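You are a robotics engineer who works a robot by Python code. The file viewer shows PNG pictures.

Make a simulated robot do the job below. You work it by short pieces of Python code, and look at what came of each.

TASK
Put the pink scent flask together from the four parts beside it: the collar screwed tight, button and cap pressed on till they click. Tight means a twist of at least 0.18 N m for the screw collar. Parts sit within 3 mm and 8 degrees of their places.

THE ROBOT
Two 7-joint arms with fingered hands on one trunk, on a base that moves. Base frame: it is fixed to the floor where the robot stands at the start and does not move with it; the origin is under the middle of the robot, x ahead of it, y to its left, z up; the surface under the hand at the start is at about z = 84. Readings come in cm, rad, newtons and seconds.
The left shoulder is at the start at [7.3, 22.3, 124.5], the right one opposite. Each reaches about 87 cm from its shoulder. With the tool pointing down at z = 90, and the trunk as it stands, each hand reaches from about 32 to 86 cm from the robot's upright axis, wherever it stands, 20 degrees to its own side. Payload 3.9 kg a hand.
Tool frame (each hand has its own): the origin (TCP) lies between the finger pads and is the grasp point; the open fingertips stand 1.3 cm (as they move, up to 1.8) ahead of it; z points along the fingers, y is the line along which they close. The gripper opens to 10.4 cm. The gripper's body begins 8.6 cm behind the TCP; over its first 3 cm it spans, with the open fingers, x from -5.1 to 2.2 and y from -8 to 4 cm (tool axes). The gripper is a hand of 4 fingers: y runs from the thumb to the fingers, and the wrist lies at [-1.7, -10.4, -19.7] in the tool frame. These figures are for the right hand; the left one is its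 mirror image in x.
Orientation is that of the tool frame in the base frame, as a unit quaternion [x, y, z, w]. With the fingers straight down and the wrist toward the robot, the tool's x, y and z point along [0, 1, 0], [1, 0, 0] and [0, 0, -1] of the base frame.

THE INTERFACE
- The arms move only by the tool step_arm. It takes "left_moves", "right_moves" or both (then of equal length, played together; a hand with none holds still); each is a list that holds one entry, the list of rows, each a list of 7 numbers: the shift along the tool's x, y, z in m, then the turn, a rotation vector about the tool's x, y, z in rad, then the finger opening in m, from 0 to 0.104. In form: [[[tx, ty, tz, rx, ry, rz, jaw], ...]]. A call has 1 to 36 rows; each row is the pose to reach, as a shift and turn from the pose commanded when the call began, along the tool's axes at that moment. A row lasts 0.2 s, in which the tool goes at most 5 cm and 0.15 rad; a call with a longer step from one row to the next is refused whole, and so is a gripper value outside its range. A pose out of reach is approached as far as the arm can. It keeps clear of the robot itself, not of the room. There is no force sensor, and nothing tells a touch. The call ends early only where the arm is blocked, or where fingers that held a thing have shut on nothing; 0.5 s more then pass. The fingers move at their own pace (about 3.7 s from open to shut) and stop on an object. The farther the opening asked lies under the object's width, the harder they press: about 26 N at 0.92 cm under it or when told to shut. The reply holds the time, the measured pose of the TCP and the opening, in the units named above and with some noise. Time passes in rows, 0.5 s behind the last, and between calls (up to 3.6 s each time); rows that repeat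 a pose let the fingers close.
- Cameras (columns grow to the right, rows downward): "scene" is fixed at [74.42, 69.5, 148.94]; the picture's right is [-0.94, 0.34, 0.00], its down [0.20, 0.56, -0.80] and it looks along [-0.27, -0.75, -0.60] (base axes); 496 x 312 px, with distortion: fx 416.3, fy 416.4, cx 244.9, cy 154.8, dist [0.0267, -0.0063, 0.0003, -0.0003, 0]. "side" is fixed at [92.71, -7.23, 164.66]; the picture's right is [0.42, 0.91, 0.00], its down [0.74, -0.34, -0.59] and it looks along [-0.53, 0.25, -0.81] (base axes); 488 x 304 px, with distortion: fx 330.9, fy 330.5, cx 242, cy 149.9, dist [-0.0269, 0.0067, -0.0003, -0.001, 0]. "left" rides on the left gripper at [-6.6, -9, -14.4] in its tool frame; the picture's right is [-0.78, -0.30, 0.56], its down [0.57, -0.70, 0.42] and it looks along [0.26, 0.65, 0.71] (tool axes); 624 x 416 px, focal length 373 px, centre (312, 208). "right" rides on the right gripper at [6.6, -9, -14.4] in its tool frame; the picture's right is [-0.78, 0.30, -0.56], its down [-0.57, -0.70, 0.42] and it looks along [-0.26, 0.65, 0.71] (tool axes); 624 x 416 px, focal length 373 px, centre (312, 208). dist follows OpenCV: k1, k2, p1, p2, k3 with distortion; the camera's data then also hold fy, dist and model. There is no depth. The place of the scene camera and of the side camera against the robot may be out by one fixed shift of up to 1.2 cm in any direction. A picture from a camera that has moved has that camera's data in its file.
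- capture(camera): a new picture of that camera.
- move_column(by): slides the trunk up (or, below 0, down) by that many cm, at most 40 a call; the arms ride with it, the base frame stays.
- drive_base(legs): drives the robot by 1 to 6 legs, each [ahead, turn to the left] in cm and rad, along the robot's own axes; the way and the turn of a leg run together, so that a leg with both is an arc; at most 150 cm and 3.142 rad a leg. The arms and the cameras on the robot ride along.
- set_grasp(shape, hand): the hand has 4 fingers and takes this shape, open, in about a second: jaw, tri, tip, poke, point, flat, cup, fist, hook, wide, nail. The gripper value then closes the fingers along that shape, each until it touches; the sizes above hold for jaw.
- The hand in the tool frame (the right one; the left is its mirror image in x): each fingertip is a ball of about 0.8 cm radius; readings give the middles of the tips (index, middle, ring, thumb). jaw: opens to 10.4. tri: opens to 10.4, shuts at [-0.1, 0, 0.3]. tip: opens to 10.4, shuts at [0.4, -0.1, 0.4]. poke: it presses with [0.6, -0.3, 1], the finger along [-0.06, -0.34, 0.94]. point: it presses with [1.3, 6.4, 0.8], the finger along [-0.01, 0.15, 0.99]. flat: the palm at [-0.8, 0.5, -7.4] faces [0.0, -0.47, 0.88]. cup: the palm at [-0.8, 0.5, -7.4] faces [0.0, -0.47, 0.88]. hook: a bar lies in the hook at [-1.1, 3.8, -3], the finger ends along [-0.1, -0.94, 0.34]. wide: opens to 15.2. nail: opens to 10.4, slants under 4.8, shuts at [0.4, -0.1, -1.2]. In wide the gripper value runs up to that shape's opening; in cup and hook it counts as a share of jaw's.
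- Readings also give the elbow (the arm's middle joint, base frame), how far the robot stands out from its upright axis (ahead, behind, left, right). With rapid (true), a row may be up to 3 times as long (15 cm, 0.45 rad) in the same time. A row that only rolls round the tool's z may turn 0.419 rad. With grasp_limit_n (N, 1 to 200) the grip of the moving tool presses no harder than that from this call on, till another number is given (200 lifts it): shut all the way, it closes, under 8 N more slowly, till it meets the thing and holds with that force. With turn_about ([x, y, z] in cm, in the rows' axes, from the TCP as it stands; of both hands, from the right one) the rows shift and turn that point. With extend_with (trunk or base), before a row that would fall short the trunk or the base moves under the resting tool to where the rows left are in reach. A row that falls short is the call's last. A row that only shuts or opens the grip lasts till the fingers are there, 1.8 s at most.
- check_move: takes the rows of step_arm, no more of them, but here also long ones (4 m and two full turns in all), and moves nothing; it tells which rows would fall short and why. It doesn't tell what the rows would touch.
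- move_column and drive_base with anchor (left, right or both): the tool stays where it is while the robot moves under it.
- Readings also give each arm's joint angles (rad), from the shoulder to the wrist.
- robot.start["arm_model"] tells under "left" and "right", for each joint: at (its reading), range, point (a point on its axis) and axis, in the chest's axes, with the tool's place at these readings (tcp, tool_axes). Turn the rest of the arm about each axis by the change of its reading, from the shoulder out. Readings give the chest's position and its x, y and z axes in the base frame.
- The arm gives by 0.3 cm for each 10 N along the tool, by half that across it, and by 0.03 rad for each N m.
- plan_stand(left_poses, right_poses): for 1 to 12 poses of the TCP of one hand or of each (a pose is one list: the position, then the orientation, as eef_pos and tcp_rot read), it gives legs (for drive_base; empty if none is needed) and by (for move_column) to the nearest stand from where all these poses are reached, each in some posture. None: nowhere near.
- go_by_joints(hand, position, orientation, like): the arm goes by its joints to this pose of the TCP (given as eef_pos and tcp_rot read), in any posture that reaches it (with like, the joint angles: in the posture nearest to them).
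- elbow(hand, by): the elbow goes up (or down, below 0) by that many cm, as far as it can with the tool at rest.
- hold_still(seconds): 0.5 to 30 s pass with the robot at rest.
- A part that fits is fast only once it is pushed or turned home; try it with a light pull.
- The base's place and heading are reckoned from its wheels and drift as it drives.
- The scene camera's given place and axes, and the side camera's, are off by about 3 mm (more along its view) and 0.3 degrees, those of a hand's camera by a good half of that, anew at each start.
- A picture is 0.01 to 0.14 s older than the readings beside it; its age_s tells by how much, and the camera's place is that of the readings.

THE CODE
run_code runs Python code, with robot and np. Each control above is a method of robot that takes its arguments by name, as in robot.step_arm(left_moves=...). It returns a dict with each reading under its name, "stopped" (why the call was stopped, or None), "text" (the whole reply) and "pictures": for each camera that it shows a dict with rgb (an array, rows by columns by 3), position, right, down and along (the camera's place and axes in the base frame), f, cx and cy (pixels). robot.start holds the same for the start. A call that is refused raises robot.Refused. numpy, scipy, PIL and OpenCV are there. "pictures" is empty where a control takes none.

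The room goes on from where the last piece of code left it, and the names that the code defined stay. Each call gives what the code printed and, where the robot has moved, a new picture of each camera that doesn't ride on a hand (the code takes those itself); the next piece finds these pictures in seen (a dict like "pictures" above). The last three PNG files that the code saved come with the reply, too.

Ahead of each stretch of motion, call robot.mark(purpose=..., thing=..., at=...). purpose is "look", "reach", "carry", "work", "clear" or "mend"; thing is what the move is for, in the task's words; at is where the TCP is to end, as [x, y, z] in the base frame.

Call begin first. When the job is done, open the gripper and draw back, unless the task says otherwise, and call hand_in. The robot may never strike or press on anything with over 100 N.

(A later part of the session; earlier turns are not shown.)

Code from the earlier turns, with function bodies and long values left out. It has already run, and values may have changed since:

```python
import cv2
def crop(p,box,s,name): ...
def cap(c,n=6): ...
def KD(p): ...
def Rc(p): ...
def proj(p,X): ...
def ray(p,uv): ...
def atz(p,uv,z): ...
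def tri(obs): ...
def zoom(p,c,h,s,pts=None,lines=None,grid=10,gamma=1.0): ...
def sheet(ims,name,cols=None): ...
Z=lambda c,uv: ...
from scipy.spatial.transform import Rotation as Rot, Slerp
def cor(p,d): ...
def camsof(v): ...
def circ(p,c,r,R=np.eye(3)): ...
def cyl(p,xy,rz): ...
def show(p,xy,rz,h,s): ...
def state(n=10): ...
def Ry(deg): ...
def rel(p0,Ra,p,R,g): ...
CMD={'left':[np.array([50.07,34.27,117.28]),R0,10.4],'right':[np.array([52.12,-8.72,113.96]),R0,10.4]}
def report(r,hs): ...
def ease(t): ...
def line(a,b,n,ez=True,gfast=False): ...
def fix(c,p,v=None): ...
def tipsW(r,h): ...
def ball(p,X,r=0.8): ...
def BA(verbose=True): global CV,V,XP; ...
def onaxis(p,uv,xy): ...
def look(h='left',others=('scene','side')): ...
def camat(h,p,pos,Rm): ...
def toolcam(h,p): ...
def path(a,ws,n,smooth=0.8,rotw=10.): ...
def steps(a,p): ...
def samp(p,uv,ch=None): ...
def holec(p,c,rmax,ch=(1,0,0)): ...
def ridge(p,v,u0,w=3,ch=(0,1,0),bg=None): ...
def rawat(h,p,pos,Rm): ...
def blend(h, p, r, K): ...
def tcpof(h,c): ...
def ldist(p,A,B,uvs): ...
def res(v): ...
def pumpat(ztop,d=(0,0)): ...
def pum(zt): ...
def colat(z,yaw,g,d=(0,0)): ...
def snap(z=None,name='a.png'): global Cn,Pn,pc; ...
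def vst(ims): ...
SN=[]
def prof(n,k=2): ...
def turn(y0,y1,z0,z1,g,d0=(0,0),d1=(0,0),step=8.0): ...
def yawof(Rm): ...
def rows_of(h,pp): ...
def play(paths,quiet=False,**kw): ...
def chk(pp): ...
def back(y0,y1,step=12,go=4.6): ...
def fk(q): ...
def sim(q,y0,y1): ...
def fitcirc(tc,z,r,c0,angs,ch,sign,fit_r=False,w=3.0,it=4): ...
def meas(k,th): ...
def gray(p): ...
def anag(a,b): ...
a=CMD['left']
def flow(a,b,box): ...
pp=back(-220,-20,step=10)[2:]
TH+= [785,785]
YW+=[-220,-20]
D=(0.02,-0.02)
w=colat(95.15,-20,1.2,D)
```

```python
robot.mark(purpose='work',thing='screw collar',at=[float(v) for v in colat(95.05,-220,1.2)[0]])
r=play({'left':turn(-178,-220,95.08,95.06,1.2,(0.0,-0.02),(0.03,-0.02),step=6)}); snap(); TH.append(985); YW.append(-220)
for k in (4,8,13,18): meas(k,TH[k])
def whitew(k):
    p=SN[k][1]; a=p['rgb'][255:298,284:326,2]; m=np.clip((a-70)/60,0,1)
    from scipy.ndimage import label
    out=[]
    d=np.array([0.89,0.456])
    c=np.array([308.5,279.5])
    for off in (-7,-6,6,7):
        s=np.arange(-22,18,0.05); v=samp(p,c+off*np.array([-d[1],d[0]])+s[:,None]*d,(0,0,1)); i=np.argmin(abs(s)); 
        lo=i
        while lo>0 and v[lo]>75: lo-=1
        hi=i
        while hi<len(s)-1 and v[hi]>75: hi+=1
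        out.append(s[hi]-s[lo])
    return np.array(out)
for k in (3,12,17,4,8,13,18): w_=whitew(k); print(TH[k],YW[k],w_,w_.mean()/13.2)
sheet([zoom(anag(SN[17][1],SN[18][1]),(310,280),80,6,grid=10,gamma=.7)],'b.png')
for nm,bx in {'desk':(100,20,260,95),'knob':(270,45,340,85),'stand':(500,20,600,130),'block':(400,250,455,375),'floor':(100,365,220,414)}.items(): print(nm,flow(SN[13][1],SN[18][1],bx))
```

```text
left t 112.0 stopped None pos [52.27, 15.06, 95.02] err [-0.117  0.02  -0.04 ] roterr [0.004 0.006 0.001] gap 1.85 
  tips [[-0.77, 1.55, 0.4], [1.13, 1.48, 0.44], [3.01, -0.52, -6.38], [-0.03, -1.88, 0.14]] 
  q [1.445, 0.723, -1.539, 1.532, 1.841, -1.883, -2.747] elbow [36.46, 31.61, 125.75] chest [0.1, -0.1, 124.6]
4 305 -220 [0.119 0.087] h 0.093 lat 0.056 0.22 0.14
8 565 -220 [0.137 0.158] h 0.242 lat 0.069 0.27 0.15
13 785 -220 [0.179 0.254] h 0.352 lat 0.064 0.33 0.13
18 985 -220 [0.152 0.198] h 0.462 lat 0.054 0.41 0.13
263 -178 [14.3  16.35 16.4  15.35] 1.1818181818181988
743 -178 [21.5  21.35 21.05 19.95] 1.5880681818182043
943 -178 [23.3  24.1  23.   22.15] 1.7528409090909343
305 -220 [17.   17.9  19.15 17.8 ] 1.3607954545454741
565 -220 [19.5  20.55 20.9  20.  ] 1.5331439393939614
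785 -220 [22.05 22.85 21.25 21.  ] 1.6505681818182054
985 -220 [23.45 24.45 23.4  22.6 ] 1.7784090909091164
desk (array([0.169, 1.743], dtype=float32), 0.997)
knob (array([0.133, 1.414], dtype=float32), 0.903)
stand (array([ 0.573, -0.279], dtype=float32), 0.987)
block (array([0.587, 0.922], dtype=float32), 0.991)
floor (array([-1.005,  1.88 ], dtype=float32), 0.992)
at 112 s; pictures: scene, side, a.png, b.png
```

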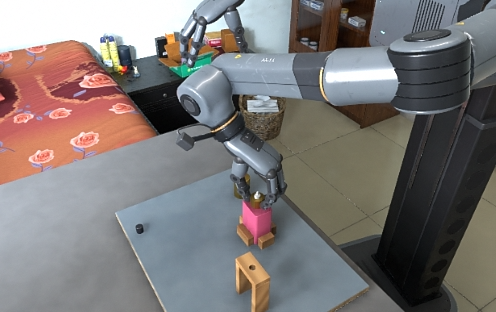

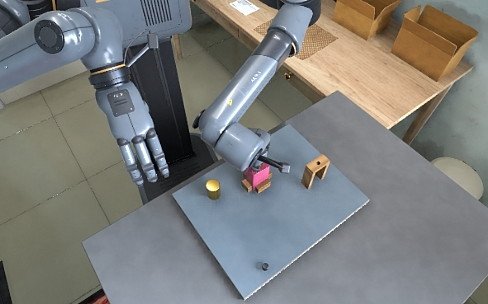

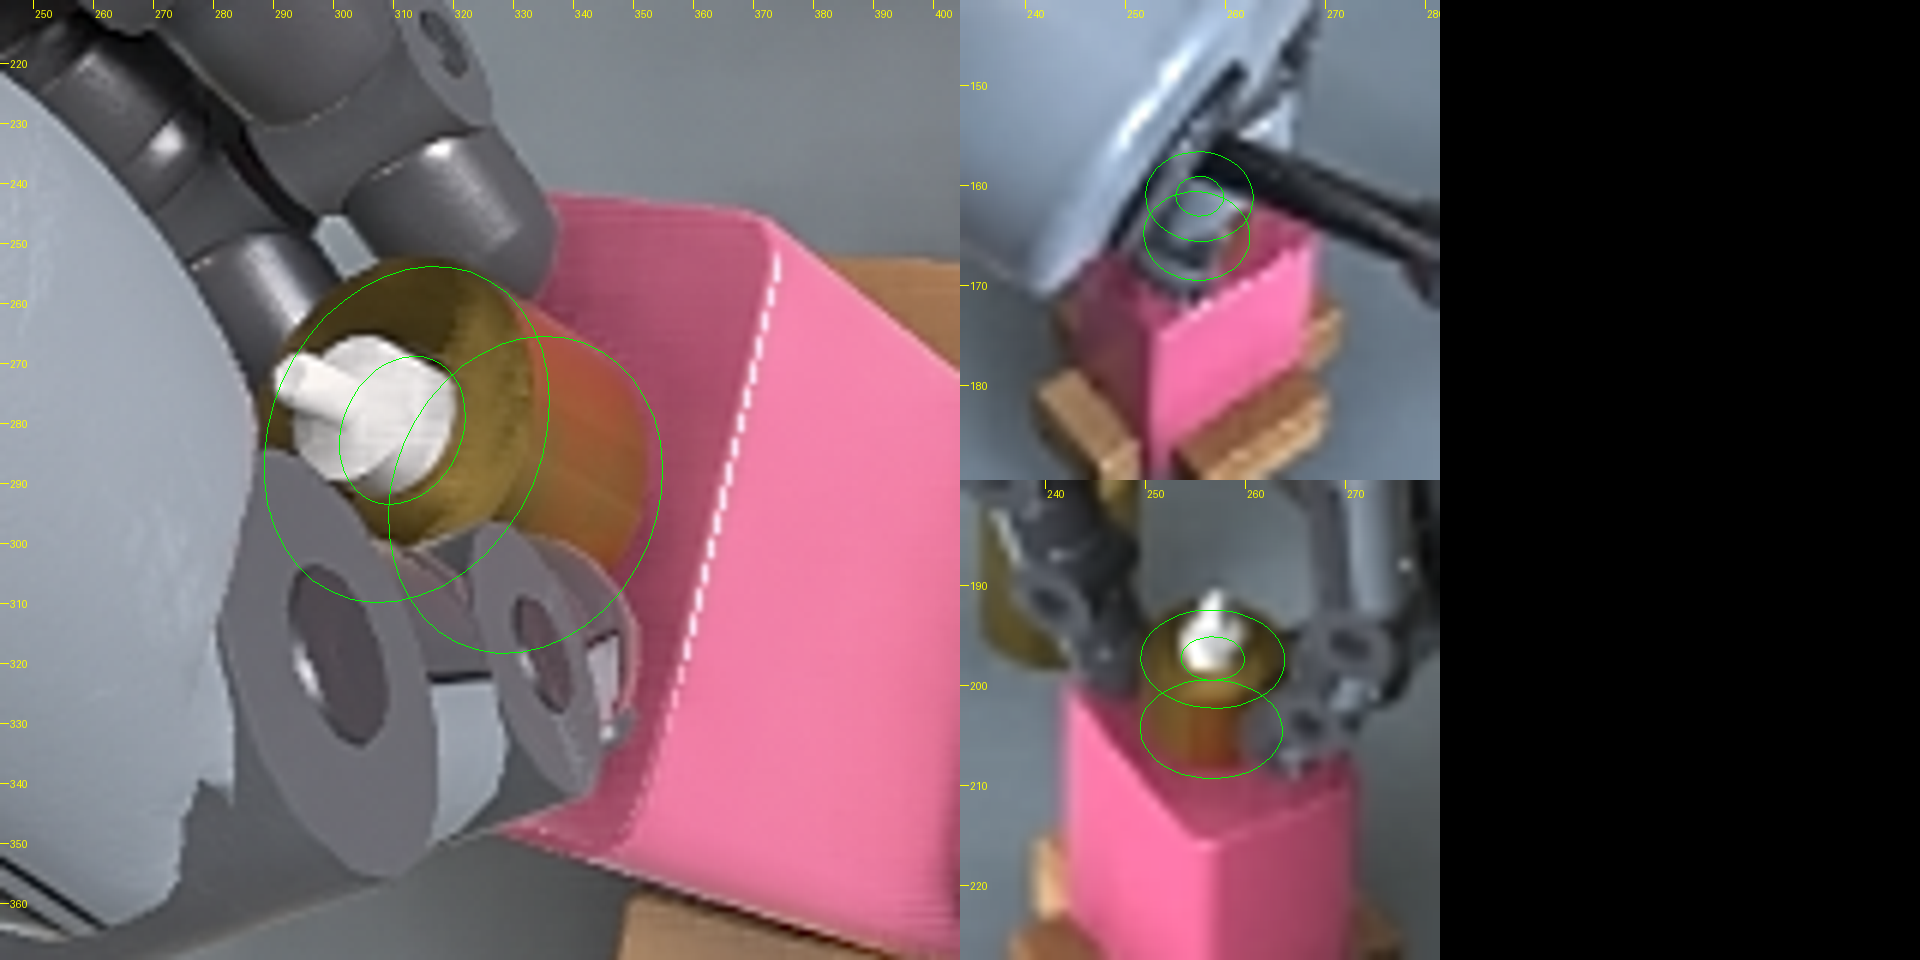

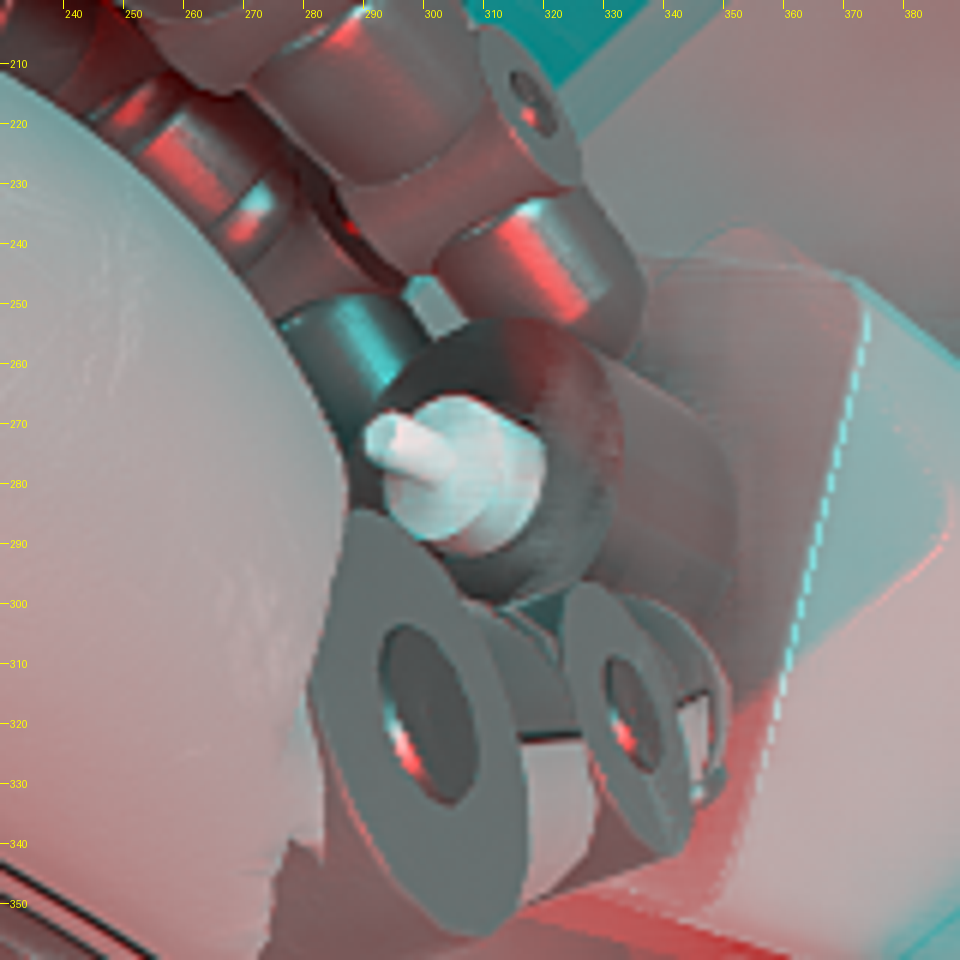

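```python
robot.mark(purpose='reach',thing='screw collar',at=[float(v) for v in colat(95.05,0,1.5)[0]])
pp=back(-220,0,step=10)
if chk(pp):
    r=play({'left':pp})
    r=robot.elbow(hand='left',by=float(113-r['left_elbow'][2])); report(r,['left']); snap(95.05,'b.png'); TH.append(985); YW.append(0)
    robot.mark(purpose='work',thing='screw collar',at=[float(v) for v in colat(95.0,-130,1.2)[0]])
    w=colat(95.06,0,1.2,D)
    r=play({'left':[w]*5+turn(0,-130,95.06,95.0,1.2,D,(-0.02,-0.02),step=6)},grasp_limit_n=20); snap(); TH.append(1115); YW.append(-130)
    for k in (7,11,16,20): meas(k,TH[k])
    zoom(anag(SN[16][1],SN[20][1]),(312,208),(312,208),2,grid=50).save('c.png')
```

```text
27 every row is in reach
left t 119.4 stopped None pos [52.16, 15.07, 95.14] err [-0.117  0.087  0.03 ] roterr [-0.003  0.     0.001] gap 4.63 
  tips [[-1.04, 2.95, 0.46], [1.06, 3.04, 0.33], [3.0, -0.69, -5.4], [-0.01, -3.15, 0.33]] 
  q [1.25, 1.307, -1.677, 2.285, 0.538, -1.047, 1.653] elbow [25.49, 45.51, 126.6] chest [0.02, 0.03, 124.54]
left t 121.0 stopped None pos [52.17, 15.06, 95.15] err [-0.107  0.077  0.04 ] roterr [-0.004  0.001  0.001] gap 4.63 
  tips [[-1.04, 2.95, 0.46], [1.06, 3.04, 0.33], [3.0, -0.69, -5.4], [-0.01, -3.15, 0.33]] 
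  q [0.569, 1.079, -0.934, 2.251, 0.457, -1.321, 1.262] elbow [21.13, 45.36, 113.32] chest [0.02, 0.03, 124.54]
left t 128.0 stopped None pos [52.17, 15.13, 94.94] err [-0.04   0.057 -0.06 ] roterr [-0.001  0.003  0.005] gap 1.83 
  tips [[-0.71, 1.67, 0.35], [1.08, 1.44, 0.29], [3.04, -0.52, -6.52], [-0.21, -1.85, 0.3]] 
  q [0.983, 0.937, -0.939, 1.583, 1.965, -1.546, -1.496] elbow [30.1, 40.21, 118.18] chest [0.03, 0.03, 124.54]
7 475 -130 [0.113 0.123] h 0.21 lat -0.008 0.25 0.18
11 695 -130 [0.179 0.251] h 0.332 lat -0.011 0.23 0.22
16 895 -130 [0.144 0.208] h 0.431 lat 0.001 0.29 0.17
20 1115 -130 [0.09  0.163] h 0.524 lat -0.014 0.29 0.24
at 128 s; pictures: scene, side, b.png, a.png, c.png
```

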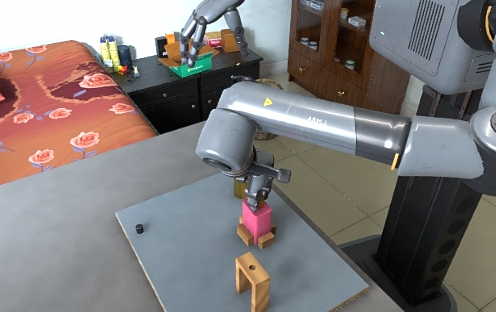

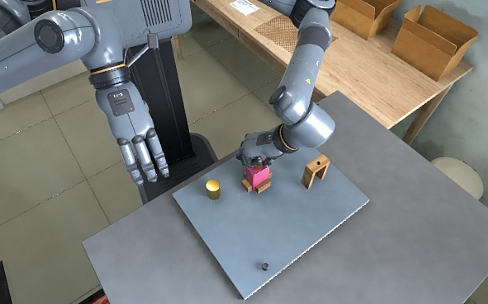

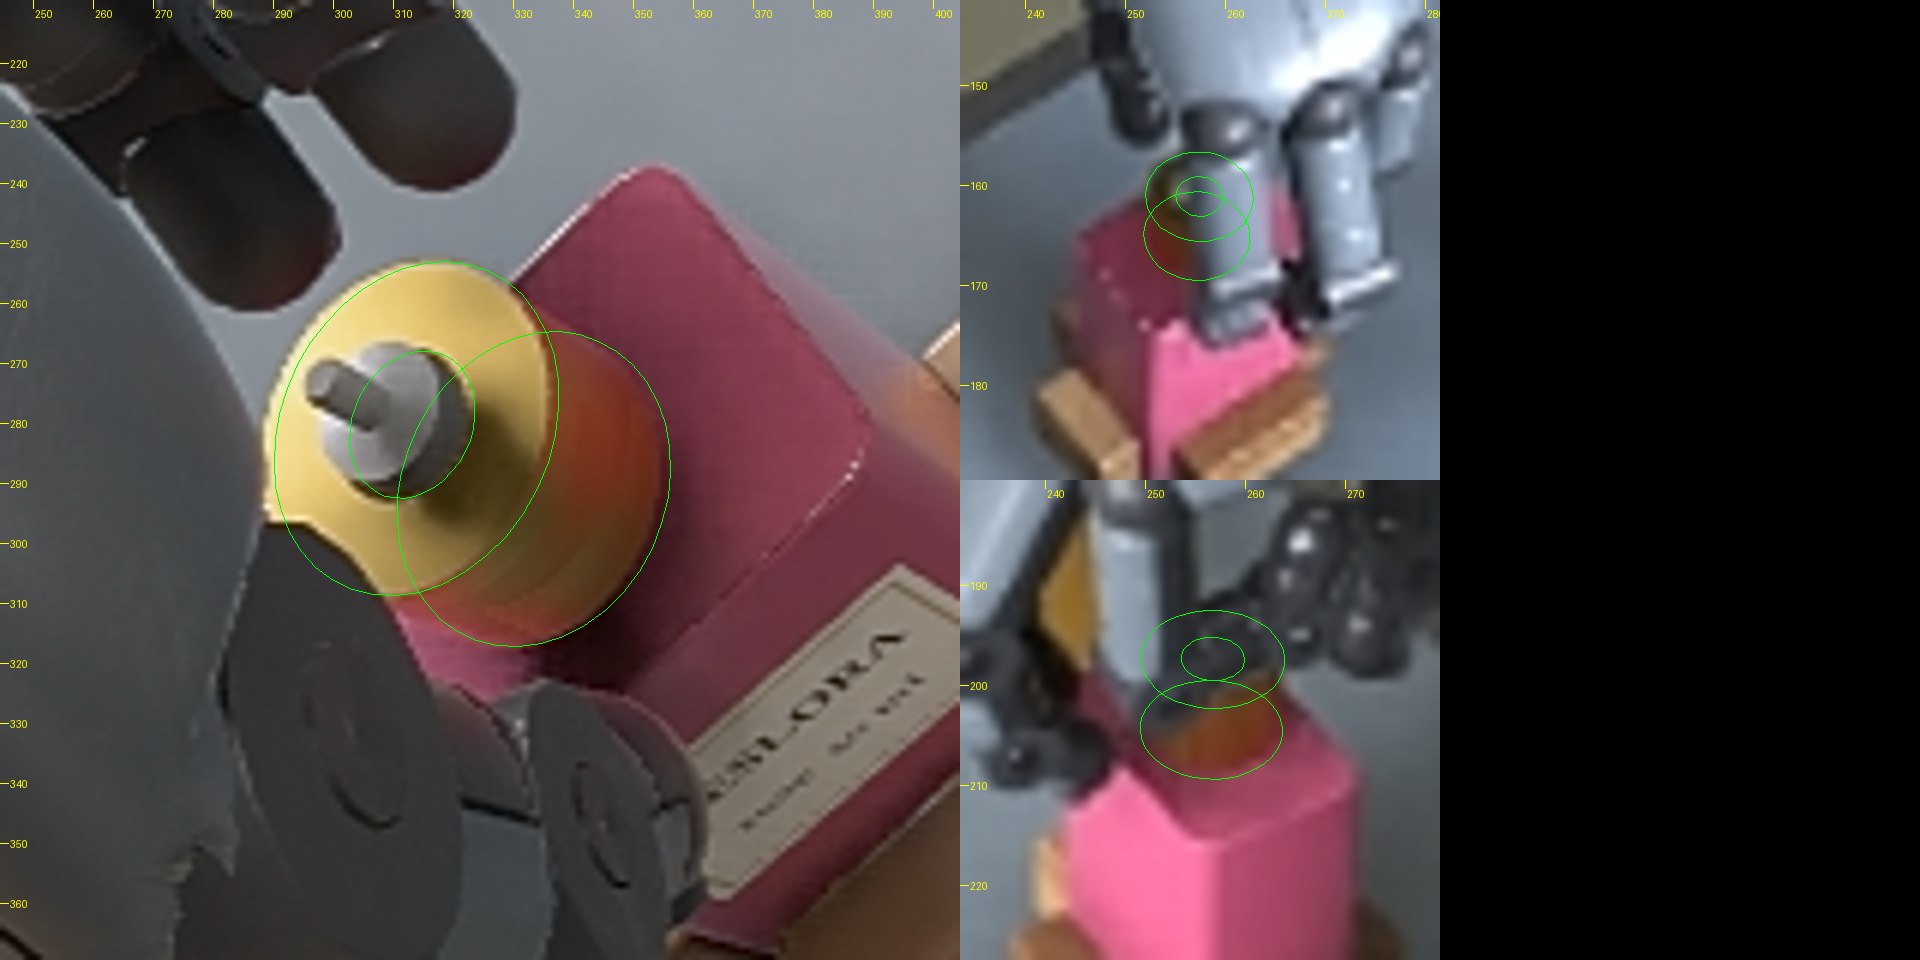

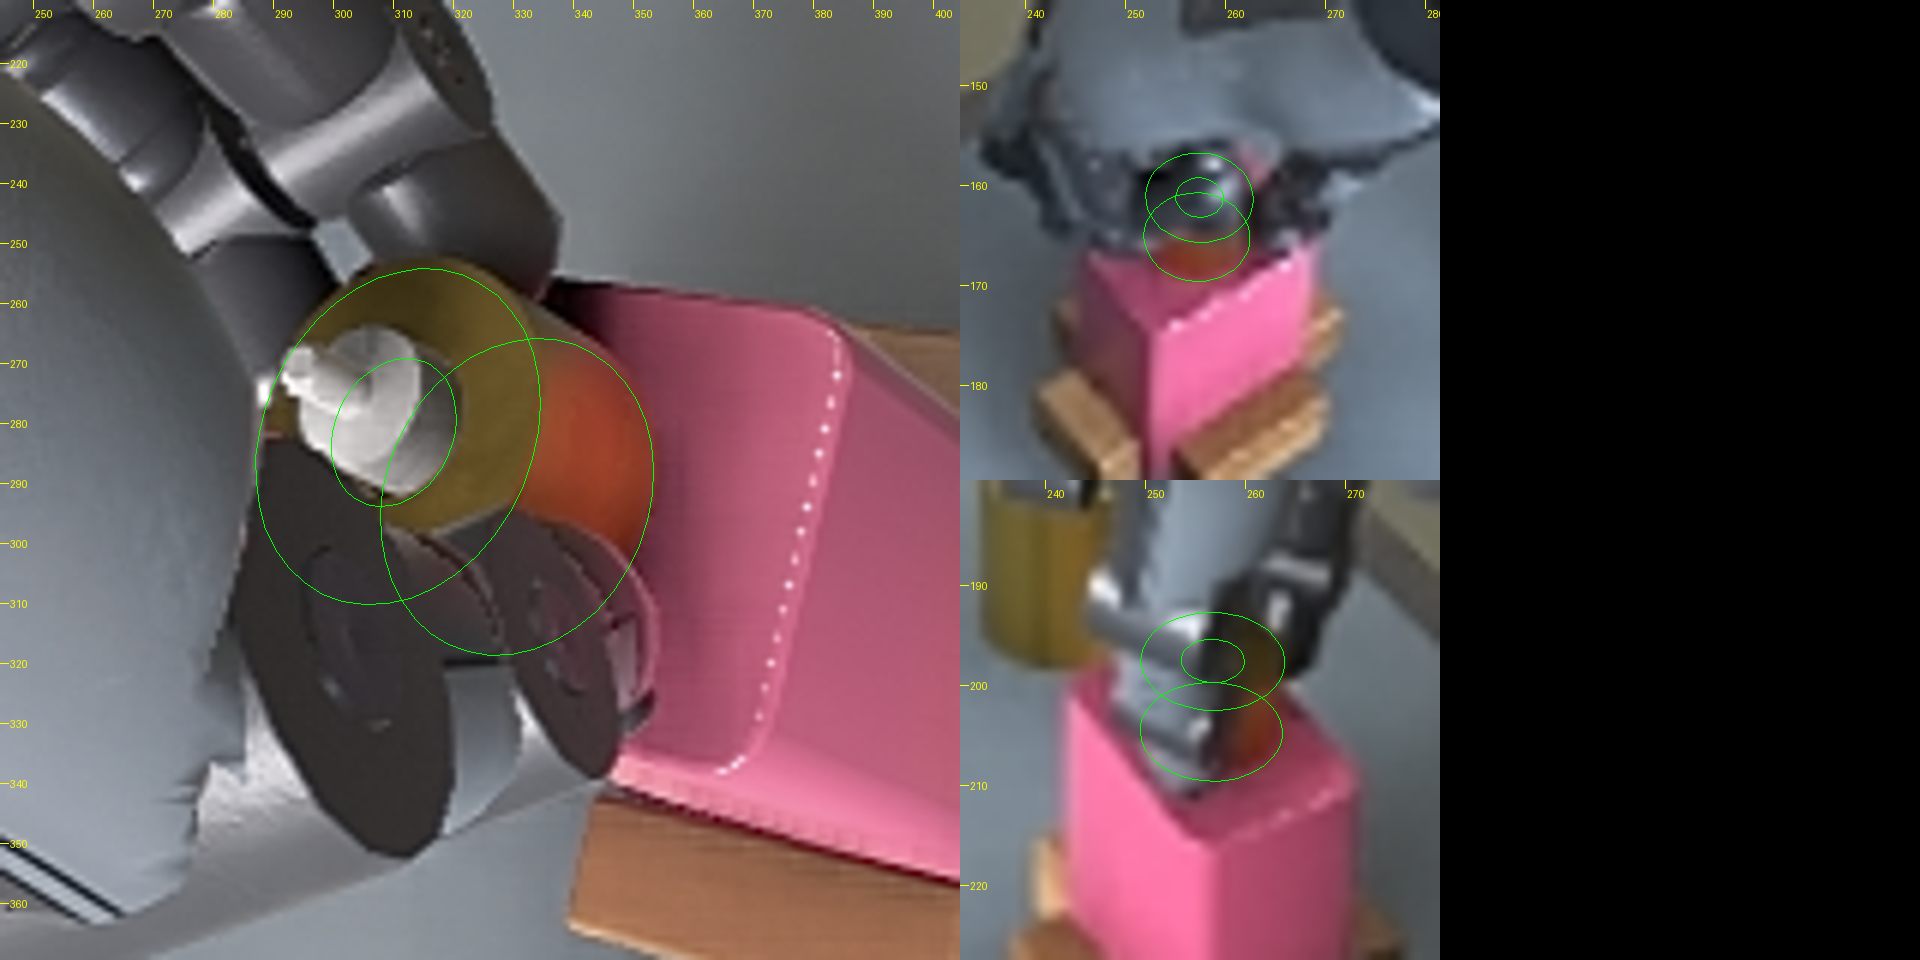

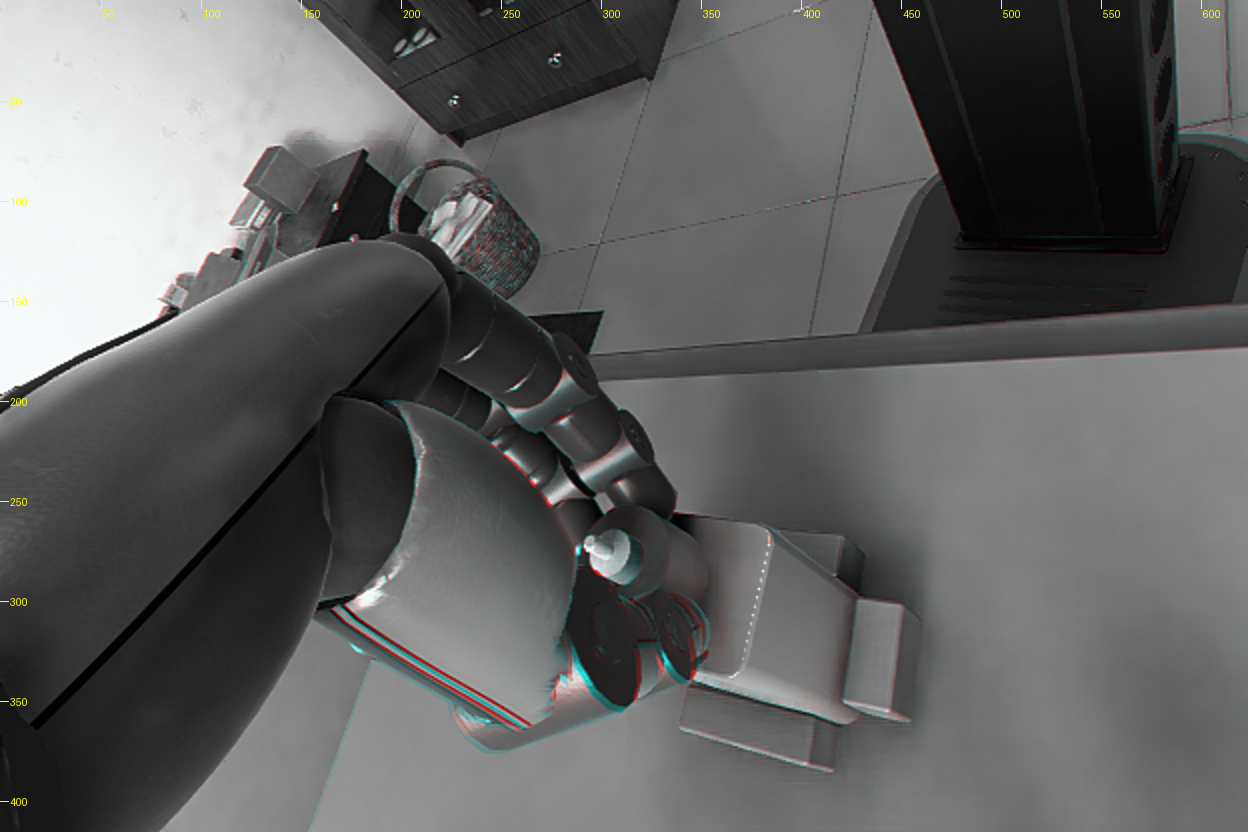

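```python
def relrot(ka,kb,boxes):
    a,b=SN[ka][1],SN[kb][1]; A=[];B=[]
    for bx in boxes:
        try: f,cc=flow(a,b,bx)
        except Exception as e: continue
        c=np.array([(bx[0]+bx[2])/2,(bx[1]+bx[3])/2]); A.append(ray(a,c)); B.append(ray(a,c+f))
    Rm,rs=Rot.align_vectors(A,B); return Rm.as_rotvec()*1000,rs*373
bx130=[(190,5,230,40),(215,40,240,62),(265,18,290,42),(110,65,170,115),(215,80,272,125),(285,108,315,135),(400,85,435,112),(310,25,335,50),(470,108,500,130),(570,60,610,128)]
for ka in (7,11,16): print(ka,relrot(ka,20,bx130))
sheet([zoom(anag(SN[16][1],SN[20][1]),(310,280),80,6,grid=10,gamma=.7)],'b.png')
```

```text
7 (array([0.424, 0.35 , 5.69 ]), np.float64(0.82347867412106))
11 (array([ 3.262, -0.51 ,  0.53 ]), np.float64(0.6752366988997782))
16 (array([1.985, 2.82 , 0.988]), np.float64(0.9477030040969288))
at 128 s; pictures: b.png
```

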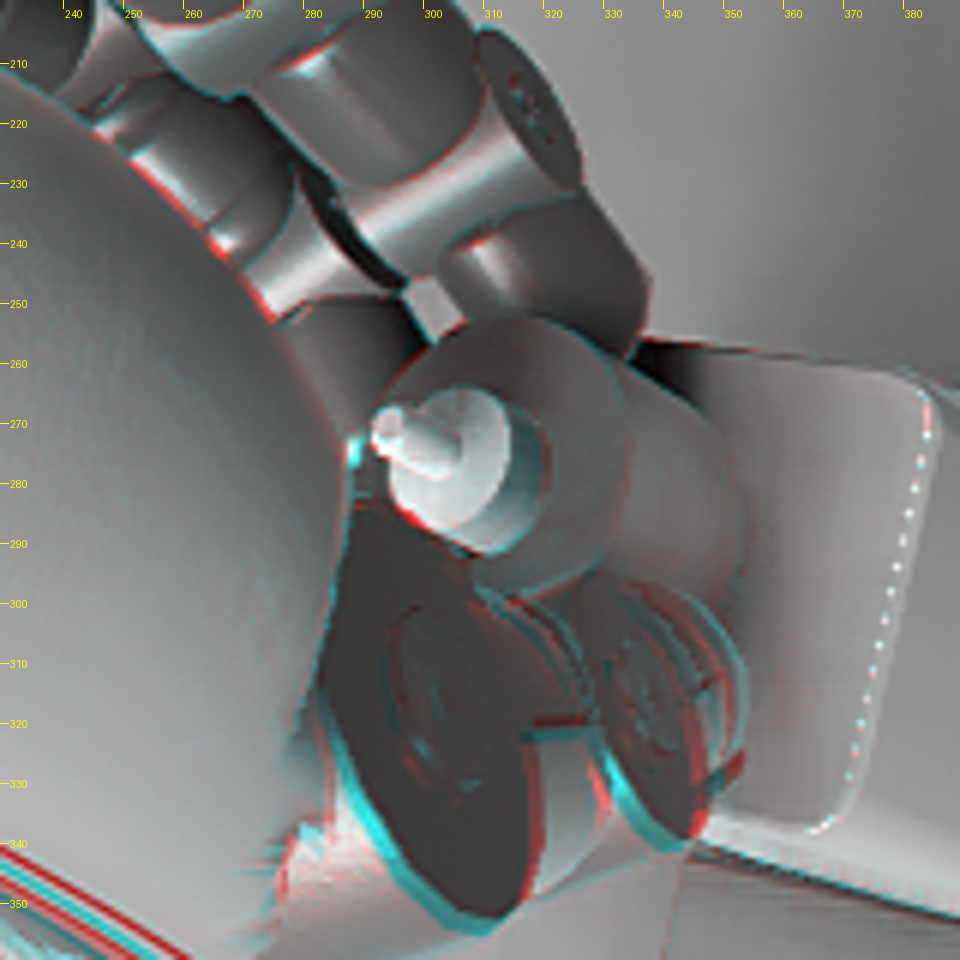

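```python
robot.mark(purpose='work',thing='screw collar',at=[float(v) for v in colat(95.0,-155,0)[0]])
a=CMD['left']
r=play({'left':[[a[0],a[1],0.]]+turn(-130,-155,95.0,95.0,0.,(-0.02,-0.02),(-0.01,-0.02),step=4)},grasp_limit_n=27); snap(); TH.append(1140); YW.append(-155)
meas(21,1140)
sheet([zoom(anag(SN[20][1],SN[21][1]),(310,280),80,6,grid=10,gamma=.7),zoom(anag(SN[16][1],SN[21][1]),(310,280),80,6,grid=10,gamma=.7)],'b.png')
```

```text
left t 130.4 stopped None pos [52.37, 14.92, 94.95] err [ 0.112 -0.166 -0.05 ] roterr [0.    0.    0.008] gap 1.57 
  tips [[-0.92, 1.65, 0.38], [1.13, 1.42, 0.23], [3.04, -0.52, -6.52], [-0.29, -1.71, 0.22]] 
  q [1.061, 0.81, -0.984, 1.459, 1.925, -1.792, -1.827] elbow [32.78, 36.77, 118.13] chest [0.06, 0.03, 124.45]
21 1140 -155 [-0.027  0.151] h 0.521 lat -0.021 0.37 0.29
at 130 s; pictures: scene, side, a.png, b.png
```

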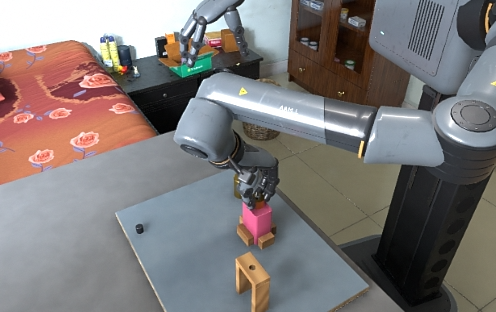

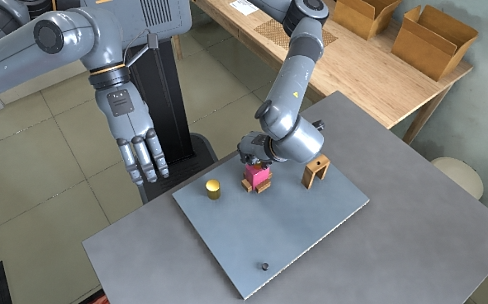

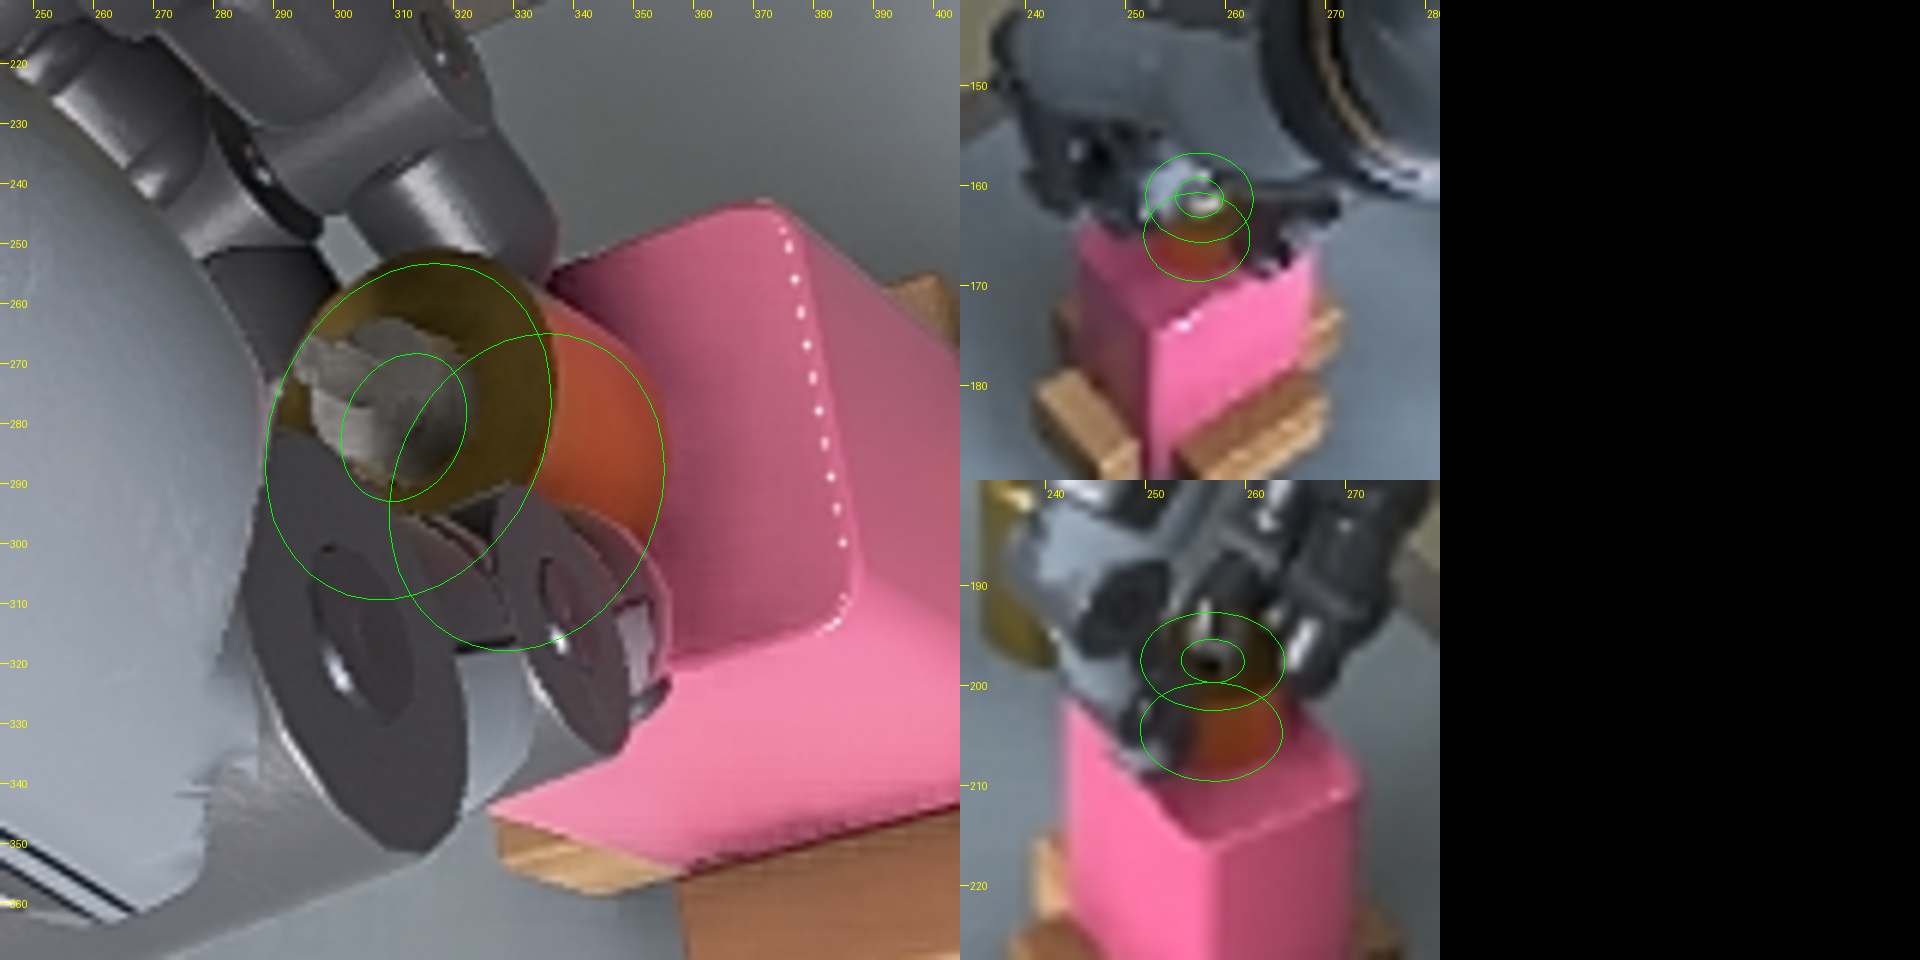

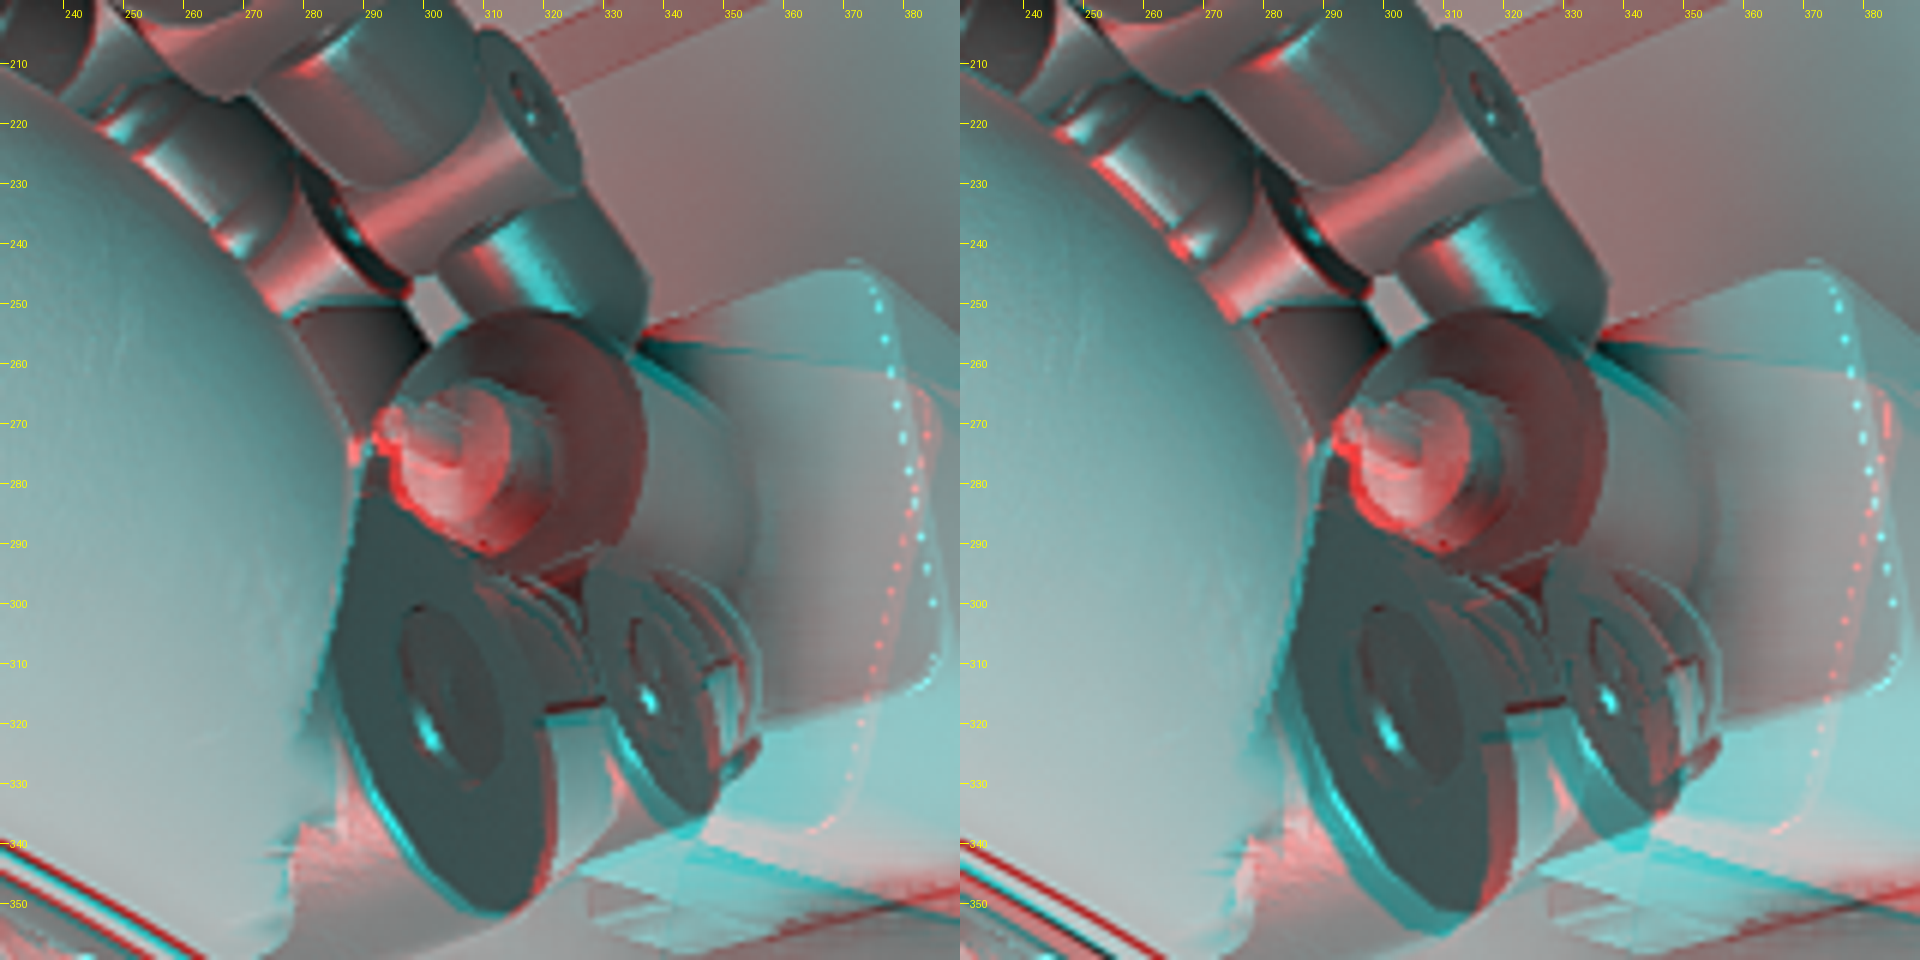

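```python
robot.mark(purpose='work',thing='screw collar',at=[float(v) for v in colat(95.0,-170,0)[0]])
r=play({'left':turn(-155,-170,95.0,95.0,0.,(-0.01,-0.02),(0.01,-0.05),step=4)}); snap(); TH.append(1155); YW.append(-170)
meas(22,1155)
sheet([zoom(anag(SN[21][1],SN[22][1]),(310,280),80,6,grid=10,gamma=.7)],'b.png')
zoom(SN[22][1],(312,208),(312,208),2,grid=50).save('c.png')
```

```text
left t 132.0 stopped None pos [51.96, 14.85, 95.23] err [-0.343 -0.205  0.23 ] roterr [-0.005  0.004 -0.005] gap 0.3 
  tips [[-0.67, 0.53, 0.32], [1.09, 0.82, 0.29], [3.04, -0.52, -6.52], [0.29, 0.14, -0.33]] 
  q [1.199, 0.789, -1.169, 1.426, 1.976, -1.834, -2.065] elbow [34.35, 35.28, 121.01] chest [-0.11, -0.06, 124.61]
22 1155 -170 [ 0.092 -0.068] h 1.014 lat -0.039 1.06 0.57
at 132 s; pictures: scene, side, a.png, b.png, c.png
```

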